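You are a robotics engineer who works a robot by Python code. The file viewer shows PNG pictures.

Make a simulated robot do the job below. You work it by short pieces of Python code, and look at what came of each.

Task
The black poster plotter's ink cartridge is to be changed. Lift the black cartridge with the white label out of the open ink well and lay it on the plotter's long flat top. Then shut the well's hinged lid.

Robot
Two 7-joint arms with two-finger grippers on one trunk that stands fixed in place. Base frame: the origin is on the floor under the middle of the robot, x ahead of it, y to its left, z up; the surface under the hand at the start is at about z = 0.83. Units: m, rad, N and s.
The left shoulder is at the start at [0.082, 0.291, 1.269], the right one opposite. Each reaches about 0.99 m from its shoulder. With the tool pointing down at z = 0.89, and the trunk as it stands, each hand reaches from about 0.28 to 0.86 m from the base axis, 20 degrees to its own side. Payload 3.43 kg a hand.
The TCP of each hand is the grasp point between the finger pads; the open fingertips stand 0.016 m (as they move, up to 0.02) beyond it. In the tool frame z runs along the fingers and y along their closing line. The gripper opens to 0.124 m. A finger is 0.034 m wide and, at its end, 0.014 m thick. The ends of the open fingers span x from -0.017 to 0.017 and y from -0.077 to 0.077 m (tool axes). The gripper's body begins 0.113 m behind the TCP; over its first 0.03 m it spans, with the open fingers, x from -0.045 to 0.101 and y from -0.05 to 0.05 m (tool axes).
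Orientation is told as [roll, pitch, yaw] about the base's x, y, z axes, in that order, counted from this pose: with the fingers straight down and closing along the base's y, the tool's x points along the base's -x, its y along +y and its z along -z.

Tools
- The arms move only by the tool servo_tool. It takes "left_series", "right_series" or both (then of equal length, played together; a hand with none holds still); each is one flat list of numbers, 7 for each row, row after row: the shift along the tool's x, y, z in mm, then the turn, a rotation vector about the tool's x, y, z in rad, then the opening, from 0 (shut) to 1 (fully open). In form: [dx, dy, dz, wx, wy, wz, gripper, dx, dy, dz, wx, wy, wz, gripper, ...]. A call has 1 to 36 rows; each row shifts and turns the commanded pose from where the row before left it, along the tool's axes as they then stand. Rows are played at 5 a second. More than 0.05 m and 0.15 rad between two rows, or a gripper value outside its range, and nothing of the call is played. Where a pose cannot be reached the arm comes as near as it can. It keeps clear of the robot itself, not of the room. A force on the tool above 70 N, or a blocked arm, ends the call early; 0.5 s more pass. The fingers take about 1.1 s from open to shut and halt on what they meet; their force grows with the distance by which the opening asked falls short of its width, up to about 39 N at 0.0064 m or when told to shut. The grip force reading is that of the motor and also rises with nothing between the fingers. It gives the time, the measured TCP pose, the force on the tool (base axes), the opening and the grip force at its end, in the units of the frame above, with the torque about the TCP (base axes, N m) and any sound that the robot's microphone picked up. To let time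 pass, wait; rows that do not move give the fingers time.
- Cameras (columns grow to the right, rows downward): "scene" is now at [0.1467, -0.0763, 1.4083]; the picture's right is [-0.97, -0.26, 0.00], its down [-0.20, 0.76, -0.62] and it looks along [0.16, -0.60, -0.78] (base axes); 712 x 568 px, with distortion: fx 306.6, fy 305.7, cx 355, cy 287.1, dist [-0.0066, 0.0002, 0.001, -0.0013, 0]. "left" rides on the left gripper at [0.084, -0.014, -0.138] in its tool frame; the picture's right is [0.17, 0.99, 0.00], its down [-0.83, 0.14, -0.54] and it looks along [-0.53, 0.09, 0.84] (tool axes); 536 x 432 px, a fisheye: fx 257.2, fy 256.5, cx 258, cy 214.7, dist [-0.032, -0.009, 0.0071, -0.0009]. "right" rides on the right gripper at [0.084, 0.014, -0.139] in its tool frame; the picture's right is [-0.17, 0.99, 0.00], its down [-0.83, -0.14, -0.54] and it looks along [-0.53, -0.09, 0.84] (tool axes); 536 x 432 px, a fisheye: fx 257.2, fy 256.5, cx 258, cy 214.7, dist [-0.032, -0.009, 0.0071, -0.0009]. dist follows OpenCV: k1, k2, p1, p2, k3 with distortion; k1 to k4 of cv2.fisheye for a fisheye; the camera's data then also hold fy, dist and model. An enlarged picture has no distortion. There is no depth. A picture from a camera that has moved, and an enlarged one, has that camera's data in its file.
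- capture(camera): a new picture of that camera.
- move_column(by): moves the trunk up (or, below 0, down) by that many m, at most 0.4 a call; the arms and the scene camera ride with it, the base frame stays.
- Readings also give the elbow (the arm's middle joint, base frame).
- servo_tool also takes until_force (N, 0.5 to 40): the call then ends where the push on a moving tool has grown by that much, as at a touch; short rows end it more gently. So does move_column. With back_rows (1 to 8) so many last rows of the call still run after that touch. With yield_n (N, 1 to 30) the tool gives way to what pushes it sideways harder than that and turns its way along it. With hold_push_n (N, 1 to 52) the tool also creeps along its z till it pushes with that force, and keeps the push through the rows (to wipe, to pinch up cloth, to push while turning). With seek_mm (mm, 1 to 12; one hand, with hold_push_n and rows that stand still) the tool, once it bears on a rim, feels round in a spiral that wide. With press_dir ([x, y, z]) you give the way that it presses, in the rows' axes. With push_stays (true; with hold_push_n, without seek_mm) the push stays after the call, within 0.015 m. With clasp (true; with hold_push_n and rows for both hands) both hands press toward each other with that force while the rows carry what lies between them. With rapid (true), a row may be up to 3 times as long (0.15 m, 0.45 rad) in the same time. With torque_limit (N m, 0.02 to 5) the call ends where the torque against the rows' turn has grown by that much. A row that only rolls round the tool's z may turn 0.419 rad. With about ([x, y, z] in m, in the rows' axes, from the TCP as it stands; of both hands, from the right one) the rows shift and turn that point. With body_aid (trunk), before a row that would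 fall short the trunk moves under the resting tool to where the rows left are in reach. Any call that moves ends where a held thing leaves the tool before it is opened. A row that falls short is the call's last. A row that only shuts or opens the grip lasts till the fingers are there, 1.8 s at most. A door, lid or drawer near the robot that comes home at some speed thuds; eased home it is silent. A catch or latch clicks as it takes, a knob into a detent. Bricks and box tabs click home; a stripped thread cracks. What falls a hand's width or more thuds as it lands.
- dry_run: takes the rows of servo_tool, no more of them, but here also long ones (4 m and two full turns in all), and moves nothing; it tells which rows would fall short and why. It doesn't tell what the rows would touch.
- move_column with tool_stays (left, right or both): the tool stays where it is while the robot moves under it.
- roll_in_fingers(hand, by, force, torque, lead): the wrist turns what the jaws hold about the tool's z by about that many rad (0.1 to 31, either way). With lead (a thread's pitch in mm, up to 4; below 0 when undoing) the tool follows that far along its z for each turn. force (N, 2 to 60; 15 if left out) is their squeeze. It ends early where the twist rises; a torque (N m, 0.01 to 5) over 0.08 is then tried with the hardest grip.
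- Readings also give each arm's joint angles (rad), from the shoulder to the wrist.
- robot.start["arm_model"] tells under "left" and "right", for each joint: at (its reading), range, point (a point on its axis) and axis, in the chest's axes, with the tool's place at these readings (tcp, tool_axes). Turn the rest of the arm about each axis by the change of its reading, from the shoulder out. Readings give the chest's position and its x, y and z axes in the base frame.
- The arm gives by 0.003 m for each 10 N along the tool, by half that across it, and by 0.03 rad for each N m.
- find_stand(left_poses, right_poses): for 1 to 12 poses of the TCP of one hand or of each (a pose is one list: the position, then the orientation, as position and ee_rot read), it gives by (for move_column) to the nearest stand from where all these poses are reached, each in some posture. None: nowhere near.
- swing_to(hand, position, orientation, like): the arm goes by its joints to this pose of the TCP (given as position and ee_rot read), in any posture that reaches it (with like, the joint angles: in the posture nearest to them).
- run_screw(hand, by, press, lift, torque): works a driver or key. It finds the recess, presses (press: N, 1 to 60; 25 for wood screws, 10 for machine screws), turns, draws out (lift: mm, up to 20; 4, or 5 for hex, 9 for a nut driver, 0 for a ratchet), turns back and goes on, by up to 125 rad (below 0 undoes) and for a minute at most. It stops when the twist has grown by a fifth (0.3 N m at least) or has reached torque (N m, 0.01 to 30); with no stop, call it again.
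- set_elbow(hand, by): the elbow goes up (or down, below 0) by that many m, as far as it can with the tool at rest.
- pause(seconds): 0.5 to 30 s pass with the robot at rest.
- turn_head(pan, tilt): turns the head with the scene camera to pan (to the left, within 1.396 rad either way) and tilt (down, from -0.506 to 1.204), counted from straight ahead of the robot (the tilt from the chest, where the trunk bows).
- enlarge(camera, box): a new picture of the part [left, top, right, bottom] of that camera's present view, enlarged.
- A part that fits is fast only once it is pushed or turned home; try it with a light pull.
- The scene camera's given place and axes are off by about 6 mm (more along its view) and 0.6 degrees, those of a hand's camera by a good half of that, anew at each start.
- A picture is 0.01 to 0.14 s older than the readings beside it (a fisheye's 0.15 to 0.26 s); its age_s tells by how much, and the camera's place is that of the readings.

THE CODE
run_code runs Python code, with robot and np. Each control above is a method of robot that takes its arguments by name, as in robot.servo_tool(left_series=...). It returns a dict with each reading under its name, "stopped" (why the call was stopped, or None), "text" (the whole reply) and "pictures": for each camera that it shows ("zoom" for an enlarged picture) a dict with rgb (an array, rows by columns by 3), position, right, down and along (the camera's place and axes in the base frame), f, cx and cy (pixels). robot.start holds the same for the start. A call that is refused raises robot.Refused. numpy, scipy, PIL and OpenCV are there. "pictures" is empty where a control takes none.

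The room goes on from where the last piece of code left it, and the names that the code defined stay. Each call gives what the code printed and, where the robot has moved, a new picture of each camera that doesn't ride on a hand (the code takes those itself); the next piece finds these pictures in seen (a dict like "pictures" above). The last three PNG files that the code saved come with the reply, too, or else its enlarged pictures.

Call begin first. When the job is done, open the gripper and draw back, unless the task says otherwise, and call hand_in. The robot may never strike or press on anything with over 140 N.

Request:
begin()

```text
The code runs in /workdir/runs/start0.
time: 0.0
left_position: [0.3965, 0.37, 1.2039]
left_ee_rot: [0.001, 0.002, 0.0]
left_force: [0.8, 0.0, 0.7]
left_torque: [0.01, -0.02, 0.0]
left_finger_gap: 0.124
left_finger_force: 0.1
left_joint angles: [0.363, 2.393, 0.569, 2.243, -1.183, 0.798, 2.719]
left_elbow: [0.1516, 0.5394, 1.5566]
right_position: [0.4533, -0.4803, 1.1648]
right_ee_rot: [-0.001, 0.001, 0.001]
right_force: [-0.5, 0.5, 0.7]
right_torque: [0.01, -0.01, 0.0]
right_finger_gap: 0.124
right_finger_force: 0.0
right_joint angles: [0.262, 2.306, 0.365, 1.986, -1.265, 0.649, 2.323]
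right_elbow: [0.176, -0.5692, 1.5191]
trunk travel left (down, up): [-0.425, 0.166]
chest position: [0.066, 0.0006, 1.2783]
chest axes: [[0.8718, 0.0, -0.4898], [0.0, 1.0, 0.0], [0.4898, 0.0, 0.8718]]
head pan, tilt: [-1.309, 0.902]
at 0 s; pictures: scene
```

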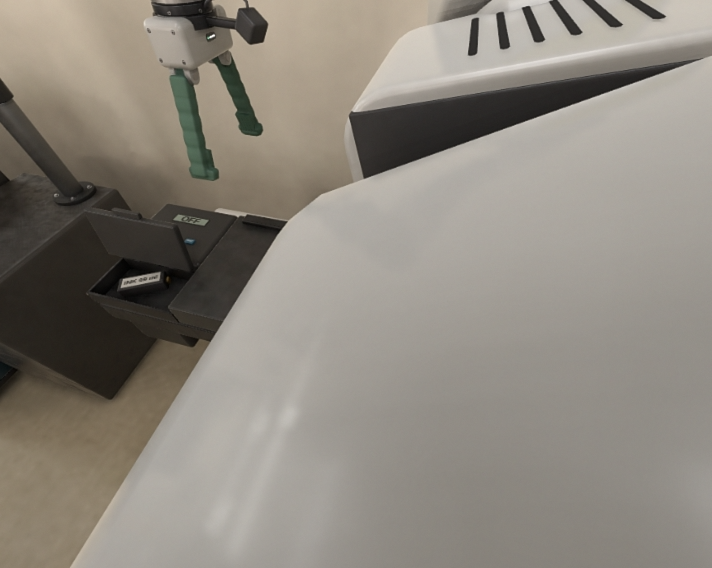

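```python
from PIL import Image
def save(p,name): Image.fromarray(np.asarray(p['rgb']).astype('uint8')).save(name)
r=robot.capture(camera='right'); pr=r['pictures']['right']; save(pr,'r0.png'); print(r['text'])
r=robot.capture(camera='left'); pl=r['pictures']['left']; save(pl,'l0.png'); print(r['text'])
r=robot.enlarge(camera='scene',box=[60,170,300,370]); z=r['pictures']['zoom']; save(z,'z0.png'); print(r['text'])
print({k:v for k,v in pr.items() if k!='rgb'})
print({k:v for k,v in z.items() if k!='rgb'})
print(robot.start.keys()); print(robot.start['arm_model'])
```

```text
taken
taken
2.83 times; it has an f, cx and cy of its own
{'position': array([ 0.3688, -0.4658,  1.3025]), 'right': array([1.671e-01, 9.860e-01, 7.000e-04]), 'down': array([ 0.8305, -0.1412,  0.5388]), 'along': array([ 0.5313, -0.0895, -0.8425]), 'f': 257.2, 'cx': 258.0, 'cy': 214.7, 'fy': 256.5, 'dist': array([-0.032 , -0.009 ,  0.0071, -0.0009]), 'model': 'fisheye', 'age_s': 0.158}
{'position': array([ 0.1467, -0.0763,  1.4083]), 'right': array([-0.966 , -0.2587,  0.    ]), 'down': array([-0.2031,  0.7581, -0.6197]), 'along': array([ 0.1603, -0.5986, -0.7849]), 'f': 868.6, 'cx': 853.1, 'cy': 335.3, 'age_s': 0.057}
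dict_keys(['stopped', 'text', 'time', 'left_position', 'left_ee_rot', 'left_force', 'left_torque', 'left_finger_gap', 'left_finger_force', 'left_joint angles', 'left_elbow', 'right_position', 'right_ee_rot', 'right_force', 'right_torque', 'right_finger_gap', 'right_finger_force', 'right_joint angles', 'right_elbow', 'trunk travel left (down, up)', 'chest position', 'chest axes', 'head pan, tilt', 'pictures', 'arm_model'])
{'left': {'at': [0.36373, 2.39285, 0.56968, 2.24275, -1.18281, 0.79762, 2.7187], 'range': [[-1.15192, 2.96706], [-0.40143, 2.56563], [-2.56563, 2.56563], [0.03491, 2.51327], [-1.46608, 1.46608], [-2.00713, 2.00713], [-3.00197, 3.00197]], 'point': [[0.02, 0.2161, 0.0], [0.02, 0.291, 0.0], [-0.0101, 0.3695, 0.079], [-0.0592, 0.5402, 0.2841], [0.1332, 0.3479, 0.3352], [0.2063, 0.3715, 0.312], [0.2332, 0.3715, 0.2641]], 'axis': [[0.0, -1.0, 0.0], [0.9346, 0.0, 0.3558], [0.2607, -0.6807, -0.6846], [0.708, 0.6169, -0.3438], [-0.2046, -0.2867, -0.9359], [-0.3579, 0.9119, -0.2011], [-0.4898, 0.0001, 0.8718]], 'slides': [False, False, False, False, False, False, False], 'tcp': [0.3263, 0.3715, 0.0984], 'tool_axes': [[-0.8718, -0.0001, -0.4898], [0.0, 1.0, -0.0001], [0.4898, -0.0001, -0.8718]]}, 'right': {'at': [0.2618, 2.30575, 0.36547, 1.98618, -1.26589, 0.64961, 2.32234], 'range': [[-1.15192, 2.96706], [-0.40143, 2.56563], [-2.56563, 2.56563], [0.03491, 2.51327], [-1.46608, 1.46608], [-2.00713, 2.00713], [-3.00197, 3.00197]], 'point': [[0.02, -0.216, 0.0], [0.02, -0.291, 0.0], [0.0, -0.3766, 0.0748], [-0.02, -0.5687, 0.2652], [0.2146, -0.4448, 0.3441], [0.2748, -0.4803, 0.3046], [0.3018, -0.4803, 0.2566]], 'axis': [[0.0, -1.0, 0.0], [-0.9659, 0.0, -0.2588], [-0.1735, -0.7418, 0.6478], [-0.5245, 0.6263, 0.5767], [0.1777, -0.582, 0.7936], [0.6369, 0.6827, 0.3581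], [0.49, 0.0002, -0.8717]], 'slides': [False, False, False, False, False, False, False], 'tcp': [0.3949, -0.4802, 0.091], 'tool_axes': [[-0.8717, 0.0, -0.49], [-0.0001, 1.0, 0.0002], [0.49, 0.0002, -0.8717]]}}
at 0 s; pictures: r0.png, l0.png, z0.png
```

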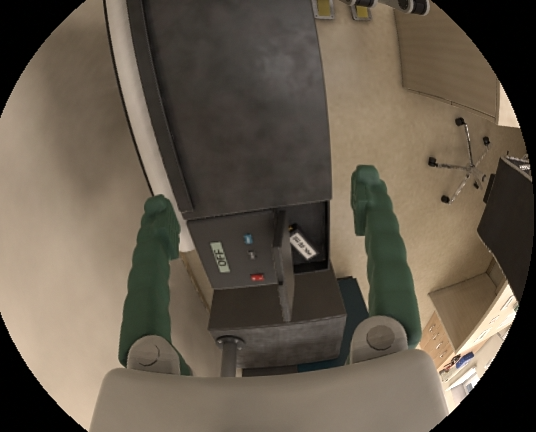

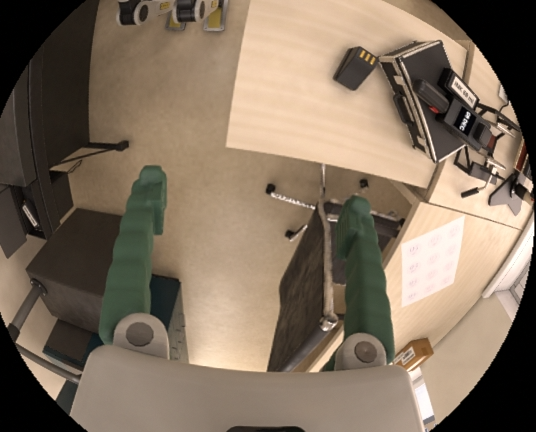

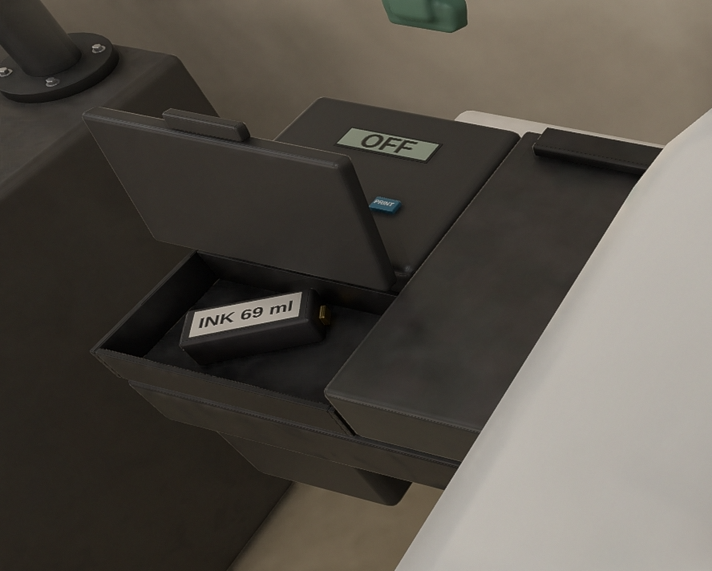

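```python
import cv2
from scipy.spatial.transform import Rotation as Rot
def ray(p,u,v):
    fx=p['f']; fy=p.get('fy',fx)
    K=np.array([[fx,0,p['cx']],[0,fy,p['cy']],[0,0,1.]])
    pt=np.array([[[u,v]]],float)
    if p.get('model')=='fisheye':
        x,y=cv2.fisheye.undistortPoints(pt,K,np.array(p['dist'],float))[0,0]
    elif 'dist' in p:
        x,y=cv2.undistortPoints(pt,K,np.array(p['dist'],float))[0,0]
    else:
        x=(u-p['cx'])/fx; y=(v-p['cy'])/fy
    d=x*np.array(p['right'])+y*np.array(p['down'])+np.array(p['along'])
    return np.array(p['position'],float), d/np.linalg.norm(d)
def tri(*obs):
    A=np.zeros((3,3)); b=np.zeros(3); rs=[]
    for p,u,v in obs:
        o,d=ray(p,u,v); M=np.eye(3)-np.outer(d,d); A+=M; b+=M@o; rs.append((o,M))
    X=np.linalg.solve(A,b)
    return X.round(4),[round(float(np.linalg.norm(M@(X-o))),4) for o,M in rs]
def onz(p,u,v,z):
    o,d=ray(p,u,v); return (o+d*(z-o[2])/d[2]).round(4)
def proj(p,X):
    q=np.array(X,float)-np.array(p['position'])
    c=np.array([q@p['right'],q@p['down'],q@p['along']])
    fx=p['f']; fy=p.get('fy',fx)
    K=np.array([[fx,0,p['cx']],[0,fy,p['cy']],[0,0,1.]])
    if p.get('model')=='fisheye':
        return cv2.fisheye.projectPoints(c.reshape(1,1,3),np.zeros(3),np.zeros(3),K,np.array(p['dist'],float))[0][0,0]
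    if 'dist' in p:
        return cv2.projectPoints(c.reshape(1,1,3),np.zeros(3),np.zeros(3),K,np.array(p['dist'],float))[0][0,0]
    return np.array([fx*c[0]/c[2]+p['cx'],fy*c[1]/c[2]+p['cy']])
z0=z
r=robot.enlarge(camera='right',box=[180,180,350,330]); z1=r['pictures']['zoom']; save(z1,'z1.png'); print(r['text'])
r=robot.enlarge(camera='left',box=[0,150,120,290]); z2=r['pictures']['zoom']; save(z2,'z2.png'); print(r['text'])
print(z1['rgb'].shape,z2['rgb'].shape)
```

```text
2.78 times; it has an f, cx and cy of its own
1.69 times; it has an f, cx and cy of its own
(536, 536, 3) (536, 536, 3)
at 0 s; pictures: z1.png, z2.png
```

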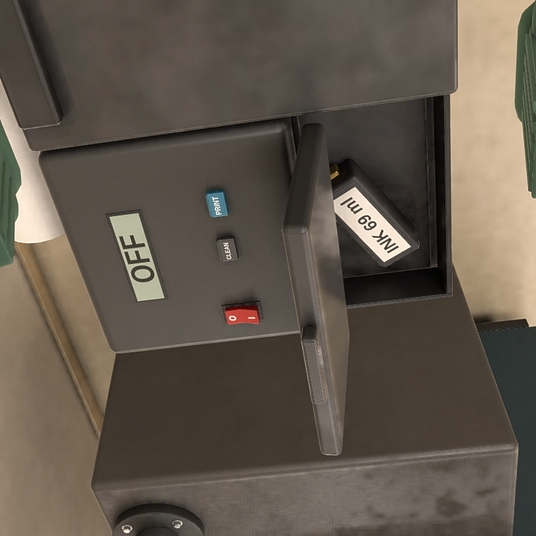

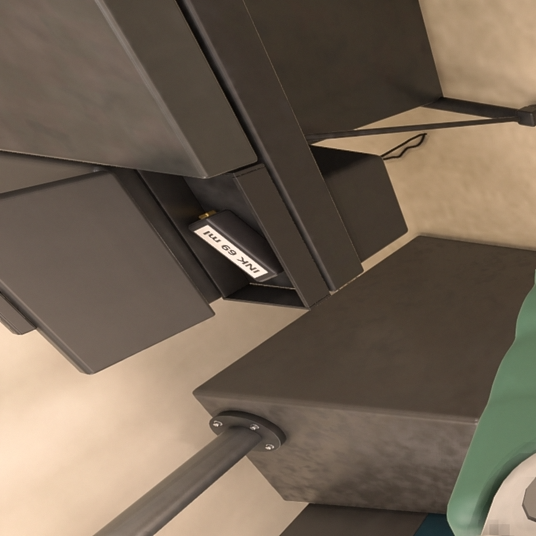

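```python
print('TL',tri((z0,196,311),(z1,385,263),(z2,252,279)))
print('TR',tri((z0,296,292),(z1,334,207),(z2,195,233)))
print('BR',tri((z0,299,317),(z1,355,187),(z2,207,225)))
print('BL',tri((z0,189,337),(z1,408,243),(z2,268,271)))
print('well far front corner',tri((z0,91,351),(z1,452,294),(z2,308,307)))
print('top corner',tri((z0,326,391),(z1,455,92),(z2,206,177)))
print('lid top far',tri((z0,84,114),(z1,338,455),(z2,88,373)))
print('lid top near',tri((z0,342,160),(z1,303,229)))
print('lid bottom near',tri((z0,390,290),(z1,320,124),(z2,108,173)))
print('lid bottom far',tri((z0,158,240),(z2,213,314)))
print('well back far',tri((z0,197,252),(z2,224,298)))
print('print',tri((z0,385,204),(z1,216,204)))
print('OFF',tri((z0,388,144),(z1,137,257)))
print('handle near',tri((z0,243,126),(z1,309,330)))
print('handle far',tri((z0,167,110),(z1,318,402)))
```

```text
TL (array([ 0.8527, -0.4112,  0.7989]), [0.0039, 0.0019, 0.0021])
TR (array([ 0.7767, -0.4524,  0.7996]), [0.0055, 0.0017, 0.0038])
BR (array([ 0.7607, -0.4313,  0.7957]), [0.0041, 0.0018, 0.0023])
BL (array([ 0.8382, -0.3867,  0.7941]), [0.007, 0.0039, 0.0032])
well far front corner (array([ 0.9014, -0.3485,  0.8015]), [0.0069, 0.0022, 0.005])
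top corner (array([ 0.6591, -0.3511,  0.8261]), [0.0043, 0.0012, 0.0031])
lid top far (array([ 0.9031, -0.4779,  0.9565]), [0.0065, 0.0014, 0.0053])
lid top near (array([ 0.6572, -0.4764,  0.9669]), [0.0031, 0.0031])
lid bottom near (array([ 0.6661, -0.4559,  0.834 ]), [0.0031, 0.0018, 0.0015])
lid bottom far (array([ 0.9006, -0.4516,  0.8374]), [0.0043, 0.0043])
well back far (array([ 0.9008, -0.4716,  0.8019]), [0.0038, 0.0038])
print (array([ 0.7269, -0.5476,  0.84  ]), [0.0036, 0.0036])
OFF (array([ 0.7751, -0.6264,  0.8384]), [0.0046, 0.0046])
handle near (array([ 0.7422, -0.4825,  0.9746]), [0.0062, 0.0062])
handle far (array([ 0.8186, -0.4856,  0.9728]), [0.005, 0.005])
at 0 s; pictures: none, as the robot has not moved
```

```python
R0=np.diag([-1.,1,-1])
def Rof(rpy): return Rot.from_euler('xyz',rpy).as_matrix()@R0
def rpyof(R): return Rot.from_matrix(R@R0.T).as_euler('xyz')
r=robot.turn_head(pan=-0.45,tilt=0.7); print(r['text'])
for pose in ([0.807,-0.42,0.785,0,0,0.51],[0.807,-0.42,0.785,0,0,0.51-np.pi],[0.807,-0.42,0.785,-0.3,0,0.51],[0.807,-0.42,0.785,-0.3,-0.3,0.51],[0.75,-0.40,1.05,0,0,0]):
    try:
        print(pose,robot.find_stand(right_poses=[pose])['text'])
    except Exception as e: print(e)
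    try:
        print('  left',robot.find_stand(left_poses=[pose])['text'])
    except Exception as e: print(e)
```

```text
time: 1.6
left_position: [0.3965, 0.37, 1.2039]
left_ee_rot: [0.001, 0.002, 0.0]
left_force: [-0.3, -0.2, -0.5]
left_torque: [-0.01, -0.02, 0.0]
left_finger_gap: 0.124
left_finger_force: 0.1
left_joint angles: [0.363, 2.393, 0.569, 2.243, -1.183, 0.798, 2.719]
left_elbow: [0.1516, 0.5394, 1.5566]
right_position: [0.4533, -0.4803, 1.1648]
right_ee_rot: [-0.001, 0.001, 0.001]
right_force: [0.5, -0.1, -0.6]
right_torque: [-0.02, 0.0, 0.01]
right_finger_gap: 0.124
right_finger_force: 0.0
right_joint angles: [0.262, 2.306, 0.365, 1.986, -1.265, 0.649, 2.323]
right_elbow: [0.176, -0.5692, 1.5191]
trunk travel left (down, up): [-0.425, 0.166]
chest position: [0.066, 0.0006, 1.2783]
chest axes: [[0.8718, 0.0, -0.4898], [0.0, 1.0, 0.0], [0.4898, 0.0, 0.8718]]
head pan, tilt: [-0.449, 0.7]
[0.807, -0.42, 0.785, 0, 0, 0.51] by: -0.4
  left by: None
[0.807, -0.42, 0.785, 0, 0, -2.6315926535897933] by: -0.3
  left by: None
[0.807, -0.42, 0.785, -0.3, 0, 0.51] by: -0.3
  left by: None
[0.807, -0.42, 0.785, -0.3, -0.3, 0.51] by: -0.3
  left by: None
[0.75, -0.4, 1.05, 0, 0, 0] by: 0.0
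  left by: None
at 2 s; pictures: scene
```

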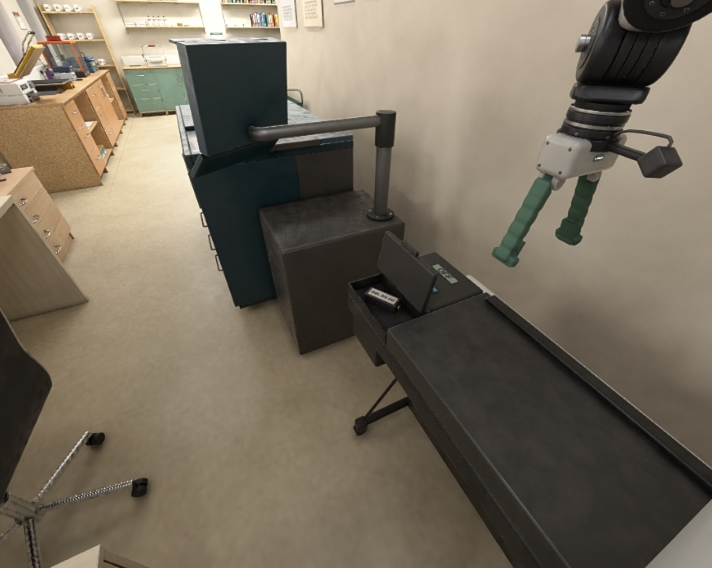

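```python
S={'last':r}
def pose(hand='right',r=None):
    r=r or S['last']
    return np.array(r[hand+'_position'],float),Rof(r[hand+'_ee_rot'])
def mkrows(p,R,way,g,step=0.03,astep=0.1):
    rows=[]
    for w in way:
        p1,R1=np.array(w[0],float),w[1]
        g1=w[2] if len(w)>2 else g
        rv=Rot.from_matrix(R.T@R1).as_rotvec()
        n=int(max(1,np.ceil(np.linalg.norm(p1-p)/step),np.ceil(np.linalg.norm(rv)/astep)))
        d=(p1-p)/n; dR=Rot.from_rotvec(rv/n).as_matrix()
        for i in range(n):
            rows.append(list(R.T@d*1000)+list(rv/n)+[g1]); R=R@dR
        p=p1; g=g1
    return rows
def flat(rows): return [float(x) for row in rows for x in row]
def show(r,hand='right'):
    print('stopped',r['stopped'],'| t',r['time'],'pos',r[hand+'_position'],'rot',r[hand+'_ee_rot'],'F',r[hand+'_force'],'T',r[hand+'_torque'],'gap',r[hand+'_finger_gap'],'gf',r[hand+'_finger_force'])
    print('   q',r[hand+'_joint angles'],'elbow',r[hand+'_elbow'])
    known=('time','left_','right_','trunk','chest','head')
    for l in r['text'].split('\n'):
        if not l.startswith(known): print('   >>',l)
def go(way,g,hand='right',step=0.03,astep=0.1,hold=0,**kw):
    p,R=pose(hand)
    rows=mkrows(p,R,way,g,step,astep)
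    rows+= [[0]*6+[rows[-1][6]]]*hold
    assert len(rows)<=36,len(rows)
    r=robot.servo_tool(**{hand+'_series':flat(rows)},**kw); S['last']=r; show(r,hand); return r
def dry(way,g,hand='right',step=0.03,astep=0.1):
    p,R=pose(hand)
    rows=mkrows(p,R,way,g,step,astep)
    print(len(rows),robot.dry_run(**{hand+'_series':flat(rows)})['text'])
def cap(cam,name):
    p=robot.capture(camera=cam)['pictures'][cam]; save(p,name); return p
def zoom(cam,box,name):
    p=robot.enlarge(camera=cam,box=[int(b) for b in box])['pictures']['zoom']; save(p,name); return p
zs1=zoom('scene',[330,215,500,355],'zs1.png')
way=[([0.70,-0.37,1.10],Rof([0,0,0]))]
dry(way,1)
r=go(way,1)
p2=cap('right','r2.png')
```

```text
10 right hand would fall short: row 9, 10 (row 9: joint 2, 5 at its end (1 is at the shoulder); short by 0.029 m and 0.0 rad; another posture of the arm reaches the last pose; with body_aid the robot looks for a place from which the rows are in reach)
stopped None | t 3.8 pos [0.6495, -0.3932, 1.1137] rot [0.006, -0.009, 0.0] F [-0.8, -0.2, 0.4] T [0.02, 0.0, 0.01] gap 0.124 gf 0.1
   q [-0.49, 2.559, 0.984, 1.292, -1.463, 0.515, 2.168] elbow [0.3758, -0.4801, 1.4361]
   >> right hand out of reach, approached as far as the arm can: row 9 (row 9: joint 2, 5 at its end (1 is at the shoulder); short by 0.029 m and 0.0 rad)
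   >> right joints allow a turn about the tool's z of: [0.698, -5.061]
at 4 s; pictures: scene, zs1.png, r2.png
```

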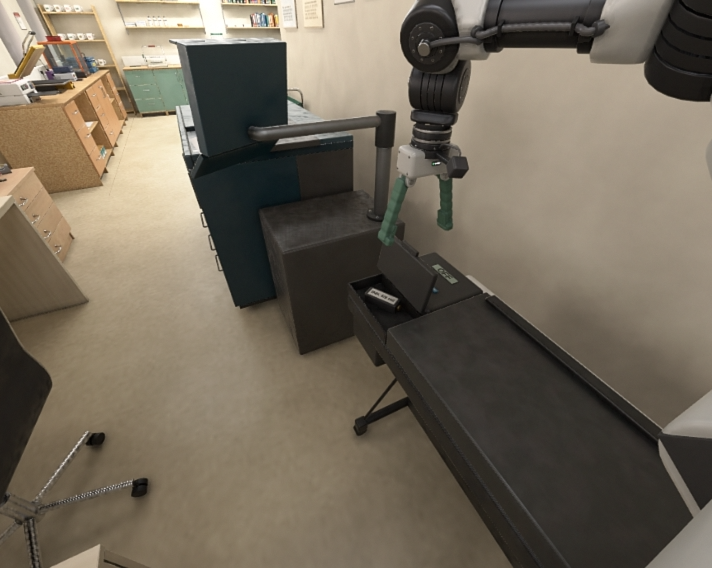

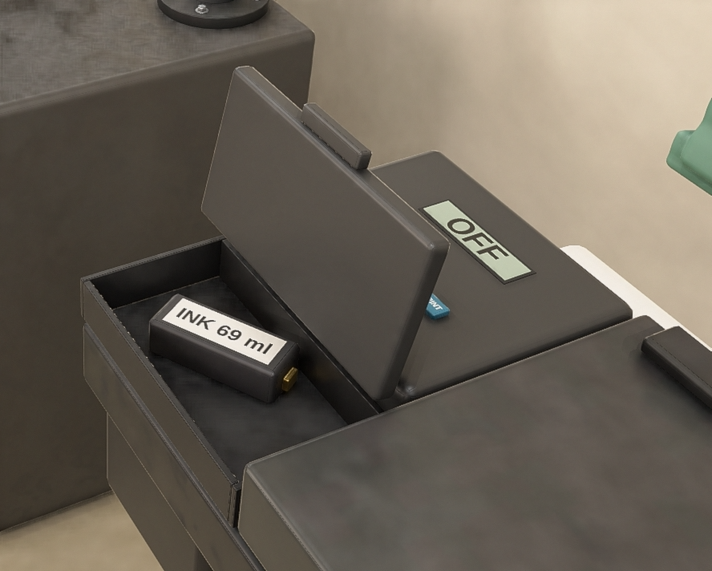

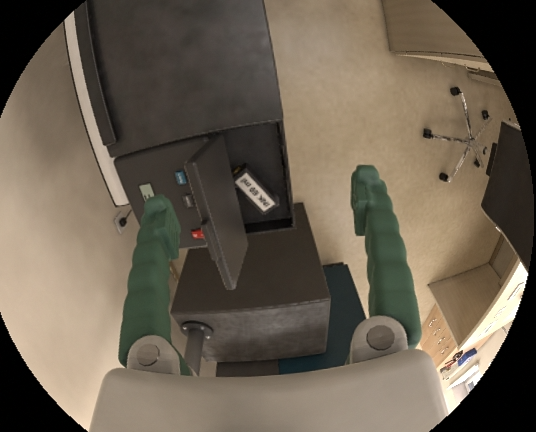

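```python
z3=zoom('right',[170,105,320,295],'z3.png')
z4=zoom('right',[222,150,298,226],'z4.png')
zs2=zoom('scene',[340,265,430,345],'zs2.png')
```

```text
at 4 s; pictures: z3.png, z4.png, zs2.png
```

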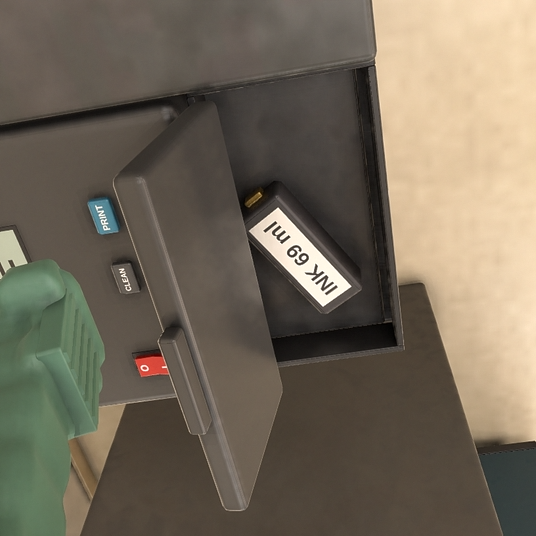

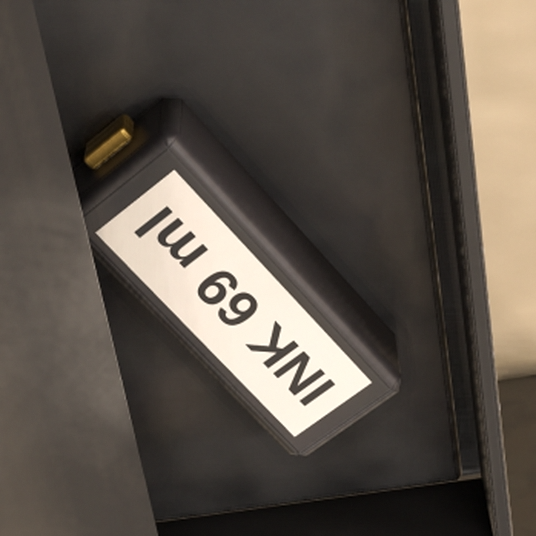

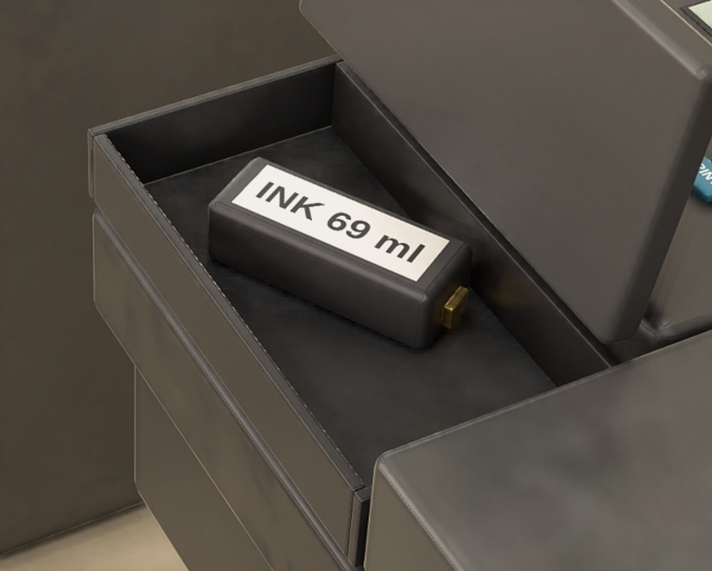

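```python
L={'TL':[(z4,294,436),(zs2,268,163),(z1,385,263),(z2,252,279)],
'TR':[(z4,96,234),(zs2,449,240),(z1,334,207),(z2,195,233)],
'BR':[(z4,175,170),(zs2,417,281),(z1,355,187),(z2,207,225)],
'BL':[(z4,371,383),(zs2,232,202),(z1,408,243),(z2,268,271)]}
for k,o in L.items(): print(k,tri(*o),tri(o[0],o[1]),tri(o[0],o[2]),tri(o[0],o[3]))
print('rim far front',tri((z3,404,347),(zs2,88,130),(z1,452,294),(z2,308,307)))
print('rim near front',tri((z3,374,67),(zs2,355,490),(z2,258,167)))
print('rim back far',tri((zs2,340,57),(z2,224,298),(z0,197,252)))
print('floor back far', tri((zs2,332,126),(z0,218,279)))
print('lid top far',tri((z3,246,508),(zs1,236,68),(z1,338,455),(z2,88,373)))
print('lid top near',tri((z3,134,181),(zs1,434,248),(z1,303,229)))
print('lid bottom near',tri((z3,214,102),(zs1,385,399),(z1,320,124),(z2,108,173)))
print('lid bottom far',tri((z3,283,388),(zs1,202,210),(z2,213,314)))
print('top corner',tri((z3,375,62),(zs1,246,466),(z1,455,92),(z2,206,177)))
for z_ in (0.755,0.76,0.765):
    print(z_,onz(zs2,332,126,z_),onz(zs2,422,349,z_),onz(zs2,211,260,z_),onz(z4,180,98,z_),onz(z4,160,521,z_),onz(z4,455,479,z_))
```

```text
TL (array([ 0.851 , -0.411 ,  0.7973]), [0.0014, 0.0006, 0.0006, 0.0006]) (array([ 0.8482, -0.4101,  0.8001]), [0.0006, 0.0006]) (array([ 0.8478, -0.4111,  0.8005]), [0.0008, 0.0008]) (array([ 0.8505, -0.4105,  0.7971]), [0.0009, 0.0009])
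TR (array([ 0.7743, -0.4546,  0.7969]), [0.0018, 0.003, 0.0029, 0.0024]) (array([ 0.7714, -0.4555,  0.7996]), [0.0004, 0.0004]) (array([ 0.7667, -0.4531,  0.8097]), [0.0005, 0.0005]) (array([ 0.776 , -0.4561,  0.7932]), [0.0013, 0.0013])
BR (array([ 0.7589, -0.4313,  0.7946]), [0.0013, 0.0016, 0.0004, 0.0009]) (array([ 0.7559, -0.43  ,  0.7993]), [0.0006, 0.0006]) (array([ 0.7592, -0.4309,  0.7939]), [0.0008, 0.0008]) (array([ 0.7587, -0.4301,  0.7943]), [0.0001, 0.0001])
BL (array([ 0.8371, -0.3866,  0.7922]), [0.0016, 0.0023, 0.0021, 0.0012]) (array([ 0.8348, -0.3849,  0.7975]), [0.0003, 0.0003]) (array([ 0.845 , -0.3858,  0.7806]), [0.0006, 0.0006]) (array([ 0.8362, -0.3853,  0.7928]), [0.001, 0.001])
rim far front (array([ 0.9009, -0.3485,  0.7993]), [0.0004, 0.0034, 0.0013, 0.0032])
rim near front (array([ 0.6729, -0.3504,  0.7756]), [0.004, 0.0118, 0.0111])
rim back far (array([ 0.9027, -0.4748,  0.8002]), [0.0022, 0.0039, 0.0042])
floor back far (array([ 0.8367, -0.4351,  0.8229]), [0.0015, 0.0015])
lid top far (array([ 0.9012, -0.4768,  0.9551]), [0.0027, 0.0033, 0.0022, 0.0031])
lid top near (array([ 0.6641, -0.4776,  0.9553]), [0.0013, 0.0011, 0.0007])
lid bottom near (array([ 0.6637, -0.4557,  0.8342]), [0.004, 0.006, 0.0002, 0.0024])
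lid bottom far (array([ 0.8996, -0.4525,  0.8346]), [0.0006, 0.002, 0.0015])
top corner (array([ 0.6584, -0.3505,  0.8243]), [0.0023, 0.0019, 0.0003, 0.0012])
0.755 [ 0.9063 -0.4779  0.755 ] [ 0.7564 -0.4377  0.755 ] [ 0.8464 -0.3812  0.755 ] [ 0.753  -0.4288  0.755 ] [ 0.9024 -0.4644  0.755 ] [ 0.9023 -0.3625  0.755 ]
0.76 [ 0.9011 -0.4746  0.76  ] [ 0.7523 -0.4347  0.76  ] [ 0.8417 -0.3787  0.76  ] [ 0.7511 -0.4283  0.76  ] [ 0.899  -0.4635  0.76  ] [ 0.8988 -0.3626  0.76  ]
0.765 [ 0.8958 -0.4713  0.765 ] [ 0.7482 -0.4317  0.765 ] [ 0.8369 -0.3761  0.765 ] [ 0.7492 -0.4278  0.765 ] [ 0.8956 -0.4627  0.765 ] [ 0.8954 -0.3628  0.765 ]
at 4 s; pictures: none, as the robot has not moved
```

```python
r=robot.servo_tool(right_series=[0,0,0,0,0,0,0.5]*3); S['last']=r; show(r)
zg=zoom('scene',[350,60,510,260],'zg.png')
p3=cap('right','r3.png')
p,R=pose()
for t in ([0,0,0],[0,0,-0.113],[0,0.05,-0.113],[0,-0.05,-0.113],[0.084,0.014,-0.139],[0,0,-0.2],[0,0,-0.3]):
    print(t,proj(zg,p+R@np.array(t)).round())
```

```text
stopped None | t 5.1 pos [0.6491, -0.3933, 1.1122] rot [0.006, -0.008, 0.0] F [0.3, -0.2, 0.7] T [0.0, 0.02, -0.01] gap 0.0619 gf 0.1
   q [-0.489, 2.559, 0.983, 1.29, -1.461, 0.517, 2.168] elbow [0.3716, -0.4769, 1.4345]
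   >> right joints allow a turn about the tool's z of: [0.698, -5.061]
[0, 0, 0] [319. 487.]
[0, 0, -0.113] [344. 331.]
[0, 0.05, -0.113] [277. 343.]
[0, -0.05, -0.113] [407. 319.]
[0.084, 0.014, -0.139] [422. 339.]
[0, 0, -0.2] [368. 179.]
[0, 0, -0.3] [404. -45.]
at 5 s; pictures: scene, zg.png, r3.png
```

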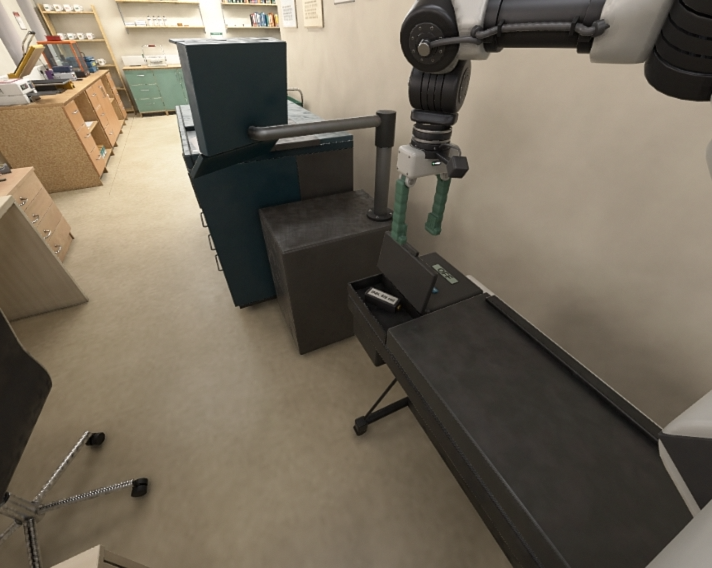

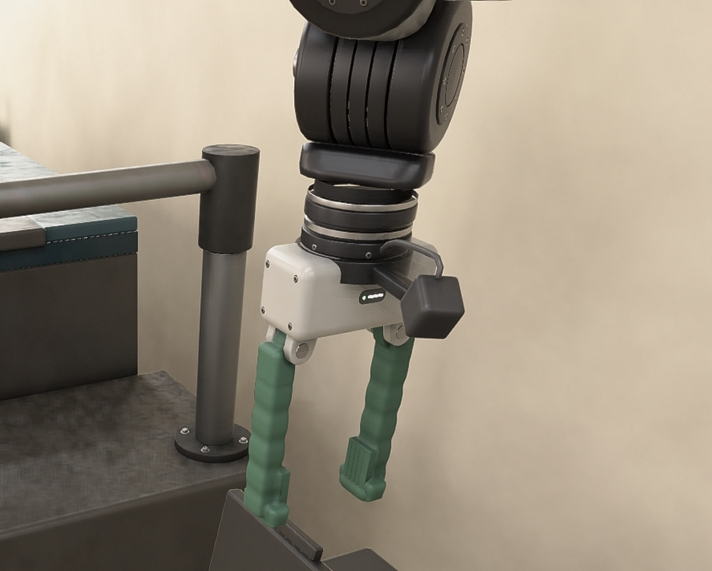

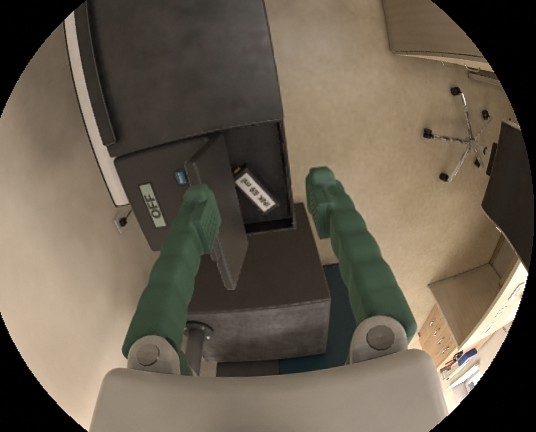

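```python
import itertools
def boxpts(lo,hi,n=(5,5,5)):
    return np.array(list(itertools.product(*[np.linspace(a,b,k) for a,b,k in zip(lo,hi,n)])))
def handpts(gap):
    P={}
    for s,nm in ((1,'f+'),(-1,'f-')):
        pts=[]
        for t in np.linspace(0,1,14):
            zc=-0.108+t*0.127; yc=0.04+t*(gap/2+0.007-0.04)
            hw=0.017 if t>0.7 else 0.014; ht=0.007 if t>0.9 else 0.010
            for a in (-hw,0,hw):
                for b in (-ht,ht): pts.append([a,s*(yc+b),zc])
        P[nm]=np.array(pts)
    P['body']=boxpts([-0.035,-0.052,-0.17],[0.035,0.052,-0.113])
    P['cam']=boxpts([0.065,-0.008,-0.175],[0.112,0.036,-0.122],(3,3,3))
    P['wrist']=np.array([[rr*np.cos(a),rr*np.sin(a),zz] for a in np.linspace(0,6.28,16) for zz,rr in ((-0.18,.042),(-0.21,.05),(-0.25,.06),(-0.3,.06))])
    return P
def sdbox(X,c,h,Rb=np.eye(3)):
    q=np.abs((X-c)@Rb)-h
    return np.linalg.norm(np.maximum(q,0),axis=1)+np.minimum(q.max(1),0)
a=np.arctan2(0.024,0.12)
Rl=Rot.from_euler('x',a).as_matrix()
lidc=np.array([0.782,-0.465,0.895])+Rl@np.array([0,-0.01,0.005])
ENV={'lid':(lidc,np.array([0.12,0.01,0.07]),Rl),
'front':(np.array([0.78,-0.352,0.77]),np.array([0.12,0.004,0.03]),np.eye(3)),
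'back':(np.array([0.78,-0.572,0.78]),np.array([0.12,0.1,0.05]),np.eye(3)),
'far':(np.array([0.899,-0.41,0.77]),np.array([0.003,0.06,0.03]),np.eye(3)),
'top':(np.array([0.16,-0.51,0.776]),np.array([0.5,0.16,0.05]),np.eye(3)),
'floor':(np.array([0.78,-0.41,0.741]),np.array([0.12,0.06,0.02]),np.eye(3))}
def clear(p,R,gap,env=None):
    out=[]
    for k,P in handpts(gap).items():
        X=p+P@R.T
        for e,(c,h,Rb) in (env or ENV).items(): out.append((round(float(sdbox(X,c,h,Rb).min()),4),k,e))
    return sorted(out)
C=np.array([0.804,-0.4207,0.779]); yaw=0.52
ax=np.array([np.cos(yaw),np.sin(yaw),0]); nn=np.array([-np.sin(yaw),np.cos(yaw),0])
for flip in (0,1):
  for phi in (0.2,0.3,0.4):
    for th in (-0.3,0,0.2):
      for s in (0.0,0.015):
        R=Rof([-phi,th,yaw])@(np.diag([-1,-1,1]) if flip else np.eye(3))
        p=C+ax*s+np.array([0,0,0.012])
        print(flip,phi,th,s,[c for c in clear(p,R,0.062) if c[2]!='floor'][:3])
```

```text
0 0.2 -0.3 0.0 [(-0.0095, 'f-', 'lid'), (-0.0087, 'body', 'lid'), (-0.0041, 'cam', 'lid')]
0 0.2 -0.3 0.015 [(-0.0091, 'cam', 'lid'), (-0.007, 'body', 'lid'), (-0.007, 'f-', 'lid')]
0 0.2 0 0.0 [(-0.0084, 'f-', 'lid'), (0.0013, 'f-', 'back'), (0.0055, 'body', 'lid')]
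0 0.2 0 0.015 [(-0.0011, 'f-', 'lid'), (0.0056, 'f+', 'front'), (0.0088, 'f-', 'back')]
0 0.2 0.2 0.0 [(-0.0032, 'f-', 'lid'), (0.0005, 'f-', 'back'), (0.0119, 'f+', 'front')]
0 0.2 0.2 0.015 [(-0.0002, 'f-', 'lid'), (0.0046, 'f+', 'front'), (0.008, 'f-', 'back')]
0 0.3 -0.3 0.0 [(-0.0091, 'f-', 'lid'), (-0.0045, 'cam', 'lid'), (-0.0038, 'body', 'lid')]
0 0.3 -0.3 0.015 [(-0.0045, 'f-', 'lid'), (0.0011, 'cam', 'lid'), (0.0035, 'body', 'lid')]
0 0.3 0 0.0 [(-0.0042, 'f-', 'lid'), (0.0007, 'f-', 'back'), (0.0109, 'f+', 'front')]
0 0.3 0 0.015 [(-0.0002, 'f-', 'lid'), (0.0048, 'f+', 'front'), (0.0081, 'f-', 'back')]
0 0.3 0.2 0.0 [(-0.0028, 'f-', 'lid'), (0.0004, 'f-', 'back'), (0.0086, 'f+', 'front')]
0 0.3 0.2 0.015 [(0.0022, 'f+', 'front'), (0.0045, 'f-', 'lid'), (0.0078, 'f-', 'back')]
0 0.4 -0.3 0.0 [(-0.0071, 'f-', 'lid'), (0.0008, 'f-', 'back'), (0.0036, 'cam', 'lid')]
0 0.4 -0.3 0.015 [(-0.0007, 'f-', 'lid'), (0.0043, 'f+', 'front'), (0.0083, 'f-', 'back')]
0 0.4 0 0.0 [(-0.003, 'f-', 'lid'), (0.0005, 'f-', 'back'), (0.0087, 'f+', 'front')]
0 0.4 0 0.015 [(0.0012, 'f+', 'front'), (0.0028, 'f-', 'lid'), (0.0079, 'f-', 'back')]
0 0.4 0.2 0.0 [(0.0001, 'f-', 'lid'), (0.0006, 'f-', 'back'), (0.0065, 'f+', 'front')]
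0 0.4 0.2 0.015 [(0.0005, 'f+', 'front'), (0.0039, 'f-', 'lid'), (0.0081, 'f-', 'back')]
1 0.2 -0.3 0.0 [(-0.0095, 'f+', 'lid'), (-0.0087, 'body', 'lid'), (0.0007, 'f+', 'back')]
1 0.2 -0.3 0.015 [(-0.007, 'body', 'lid'), (-0.007, 'f+', 'lid'), (0.0063, 'f-', 'front')]
1 0.2 0 0.0 [(-0.0084, 'f+', 'lid'), (0.0013, 'f+', 'back'), (0.0055, 'body', 'lid')]
1 0.2 0 0.015 [(-0.0011, 'f+', 'lid'), (0.0056, 'f-', 'front'), (0.0088, 'f+', 'back')]
1 0.2 0.2 0.0 [(-0.0032, 'f+', 'lid'), (0.0005, 'f+', 'back'), (0.0119, 'f-', 'front')]
1 0.2 0.2 0.015 [(-0.0002, 'f+', 'lid'), (0.0046, 'f-', 'front'), (0.008, 'f+', 'back')]
1 0.3 -0.3 0.0 [(-0.0091, 'f+', 'lid'), (-0.0038, 'body', 'lid'), (0.0011, 'f+', 'back')]
1 0.3 -0.3 0.015 [(-0.0045, 'f+', 'lid'), (0.0035, 'body', 'lid'), (0.0057, 'f-', 'front')]
1 0.3 0 0.0 [(-0.0042, 'f+', 'lid'), (0.0007, 'f+', 'back'), (0.0109, 'f-', 'front')]
1 0.3 0 0.015 [(-0.0002, 'f+', 'lid'), (0.0048, 'f-', 'front'), (0.0081, 'f+', 'back')]
1 0.3 0.2 0.0 [(-0.0028, 'f+', 'lid'), (0.0004, 'f+', 'back'), (0.0086, 'f-', 'front')]
1 0.3 0.2 0.015 [(0.0022, 'f-', 'front'), (0.0045, 'f+', 'lid'), (0.0078, 'f+', 'back')]
1 0.4 -0.3 0.0 [(-0.0071, 'f+', 'lid'), (0.0008, 'f+', 'back'), (0.0068, 'body', 'lid')]
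1 0.4 -0.3 0.015 [(-0.0007, 'f+', 'lid'), (0.0043, 'f-', 'front'), (0.0083, 'f+', 'back')]
1 0.4 0 0.0 [(-0.003, 'f+', 'lid'), (0.0005, 'f+', 'back'), (0.0087, 'f-', 'front')]
1 0.4 0 0.015 [(0.0012, 'f-', 'front'), (0.0028, 'f+', 'lid'), (0.0079, 'f+', 'back')]
1 0.4 0.2 0.0 [(0.0001, 'f+', 'lid'), (0.0006, 'f+', 'back'), (0.0065, 'f-', 'front')]
1 0.4 0.2 0.015 [(0.0005, 'f-', 'front'), (0.0039, 'f+', 'lid'), (0.0081, 'f+', 'back')]
at 5 s; pictures: none, as the robot has not moved
```

```python
AM=robot.start['arm_model']
def fk(q,hand,chest_p,chest_R):
    m=AM[hand]; Rr=np.eye(3); t=np.zeros(3); pts=[]
    for i in range(7):
        pt=np.array(m['point'][i]); a=np.array(m['axis'][i]); a=a/np.linalg.norm(a)
        pts.append(chest_p+chest_R@(Rr@pt+t))
        Ri=Rot.from_rotvec(a*(q[i]-m['at'][i])).as_matrix()
        t=Rr@(pt-Ri@pt)+t; Rr=Rr@Ri
    return chest_p+chest_R@(Rr@np.array(m['tcp'])+t), chest_R@Rr@np.array(m['tool_axes']).T, np.array(pts)
def chest(r=None):
    r=r or S['last']; return np.array(r['chest position']),np.array(r['chest axes']).T
p,R,pts=fk(r['right_joint angles'],'right',*chest()); print(p,rpyof(R),pts.round(3))
r=robot.move_column(by=-0.12,tool_stays='both'); S['last']=r; print(r['text'])
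```

```text
[ 0.65058127 -0.39236619  1.11218675] [ 0.00534077 -0.00701918  0.00073852] [[ 0.084 -0.215  1.269]
 [ 0.084 -0.29   1.269]
 [ 0.165 -0.354  1.321]
 [ 0.376 -0.48   1.435]
 [ 0.626 -0.361  1.427]
 [ 0.649 -0.394  1.357]
 [ 0.649 -0.393  1.302]]
time: 6.1
left_position: [0.3963, 0.3699, 1.2039]
left_ee_rot: [0.001, 0.002, 0.0]
left_force: [-0.3, -0.3, 0.2]
left_torque: [-0.04, -0.03, -0.01]
left_finger_gap: 0.124
left_finger_force: 0.0
left_joint angles: [0.398, 2.402, 0.576, 2.227, -1.204, 0.829, 2.7]
left_elbow: [0.148, 0.5379, 1.5479]
right_position: [0.6481, -0.3929, 1.1118]
right_ee_rot: [0.006, -0.012, 0.001]
right_force: [0.3, -0.9, 0.0]
right_torque: [0.0, 0.0, 0.01]
right_finger_gap: 0.0619
right_finger_force: 0.0
right_joint angles: [-0.443, 2.56, 0.963, 1.3, -1.459, 0.539, 2.169]
right_elbow: [0.3722, -0.4802, 1.4308]
right hand out of reach, approached as far as the arm can: row 1
trunk travel left (down, up): [-0.411, 0.18]
chest position: [0.0653, -0.0009, 1.2666]
chest axes: [[0.8652, 0.0, -0.5014], [0.0, 1.0, 0.0], [0.5014, 0.0, 0.8652]]
head pan, tilt: [-0.449, 0.7]
at 6 s; pictures: scene
```

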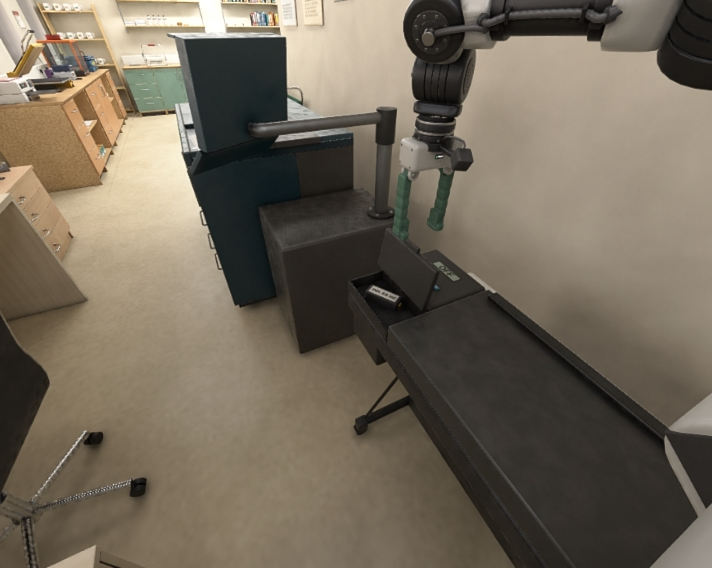

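```python
from scipy.optimize import least_squares, minimize
RG=np.array(AM['right']['range'])
def chest_at(by):
    a=0.512-0.95*by
    return np.array([0.066+0.04*by,0,1.2783+0.85*by]),Rot.from_euler('y',a).as_matrix()
def ik(p,R,ch,q0,hand='right',w=0.0):
    def f(q):
        pp,RR,_=fk(q,hand,*ch)
        return np.r_[pp-p,0.3*Rot.from_matrix(RR.T@R).as_rotvec(),w*(q-q0)]
    s=least_squares(f,np.clip(q0,RG[:,0]+.051,RG[:,1]-.051),bounds=(RG[:,0]+.05,RG[:,1]-.05),max_nfev=60)
    return s.x,np.linalg.norm(f(s.x)[:6])
rng=np.random.default_rng(0)
import time
t0=time.time()
for phi,th in ((0.3,0),(0.3,0.15)):
  for by in (-0.15,-0.25,-0.33):
    R=Rof([-phi,th,yaw]); p=C+ax*0.015+np.array([0,0,0.014])
    res=[]
    for k in range(5):
        q0=np.array(S['last']['right_joint angles']) if k==0 else rng.uniform(RG[:,0],RG[:,1])
        q,e=ik(p,R,chest_at(by),q0); res.append((round(e,4),q.round(2).tolist(),fk(q,'right',*chest_at(by))[2][3].round(2).tolist()))
    print(phi,th,by)
    for x in sorted(res)[:3]: print('    ',x)
print(time.time()-t0)
```

```text
0.3 0 -0.15
     (np.float64(0.0), [2.22, 0.06, 2.39, 0.27, 0.87, 0.91, -2.86], [0.46, -0.34, 1.11])
     (np.float64(0.0128), [2.24, 0.08, -2.52, 0.31, -1.11, 0.58, 1.5], [0.46, -0.3, 1.12])
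     (np.float64(0.0831), [-0.99, 2.52, 1.61, 1.05, -1.29, -0.34, 1.4], [0.41, -0.49, 1.11])
0.3 0 -0.25
     (np.float64(0.0), [2.28, 0.18, -0.41, 0.09, -0.92, -1.34, 0.28], [0.45, -0.35, 1.07])
     (np.float64(0.0169), [2.47, 0.09, -2.52, 0.34, -1.22, 0.62, 1.43], [0.46, -0.31, 1.08])
     (np.float64(0.0868), [-0.75, 2.52, 1.58, 1.07, -1.39, -0.28, 1.43], [0.4, -0.49, 1.07])
0.3 0 -0.33
     (np.float64(0.0), [2.34, 0.03, -0.26, 0.21, 0.84, -1.57, -1.35], [0.45, -0.29, 0.99])
     (np.float64(0.0949), [-0.53, 2.52, 1.48, 1.09, -1.42, -0.18, 1.45], [0.39, -0.49, 1.05])
     (np.float64(0.0949), [-0.53, 2.52, 1.48, 1.09, -1.42, -0.18, 1.45], [0.39, -0.49, 1.05])
0.3 0.15 -0.15
     (np.float64(0.0187), [2.18, 0.07, 2.52, 0.17, 0.78, 1.15, -2.95], [0.46, -0.34, 1.09])
     (np.float64(0.0299), [2.34, -0.09, 2.52, 0.64, 0.44, 0.93, 2.95], [0.46, -0.28, 1.16])
     (np.float64(0.1142), [-0.98, 2.52, 1.6, 1.07, -1.36, -0.36, 1.39], [0.41, -0.49, 1.12])
0.3 0.15 -0.25
     (np.float64(0.0), [2.18, 0.09, -0.32, 0.22, 0.0, -1.61, -0.58], [0.46, -0.32, 1.03])
     (np.float64(0.0308), [2.57, -0.09, 2.52, 0.68, 0.5, 1.01, 2.95], [0.45, -0.27, 1.12])
     (np.float64(0.0308), [2.57, -0.09, 2.52, 0.68, 0.5, 1.01, 2.95], [0.45, -0.27, 1.12])
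0.3 0.15 -0.33
     (np.float64(0.0036), [2.37, 0.08, -0.33, 0.17, 0.0, -1.66, -0.61], [0.45, -0.31, 1.0])
     (np.float64(0.027), [2.63, 0.03, 2.52, 0.35, 0.89, 1.23, -2.95], [0.45, -0.32, 1.05])
     (np.float64(0.0361), [2.74, -0.09, 2.52, 0.69, 0.54, 1.08, 2.95], [0.44, -0.27, 1.09])
3.422658681869507
at 6 s; pictures: none, as the robot has not moved
```

```python
for u,v in ((18,250),(60,340),(98,425)):
    print([onz(z1,u,v,zz).tolist() for zz in (0.0,0.05,0.1)])
print('z3 skirting',[onz(z3,80,478,zz).tolist() for zz in (0,0.05,0.1)])
print('plotter back corner',tri((z1,28,152),(zs1,646,316),(z0,530,131)))
print('post base',tri((z1,158,527),(zs1,213,3),(z0,42,68)))
sc=seen['scene']
r=robot.turn_head(pan=-0.85,tilt=0.55); S['last']=r
```

```text
[[1.4229, -1.1952, 0.0], [1.3825, -1.1672, 0.05], [1.342, -1.1392, 0.1]]
[[1.7434, -1.1912, 0.0], [1.6907, -1.1633, 0.05], [1.6379, -1.1355, 0.1]]
[[2.1094, -1.1913, 0.0], [2.0426, -1.1635, 0.05], [1.9757, -1.1356, 0.1]]
z3 skirting [[1.7887, -1.2051, 0.0], [1.7398, -1.1721, 0.05], [1.6908, -1.139, 0.1]]
plotter back corner (array([ 0.6531, -0.6859,  0.8331]), [0.0014, 0.0025, 0.0032])
post base (array([ 1.4707, -0.7851,  0.69  ]), [0.0106, 0.0085, 0.019])
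at 7 s; pictures: scene
```

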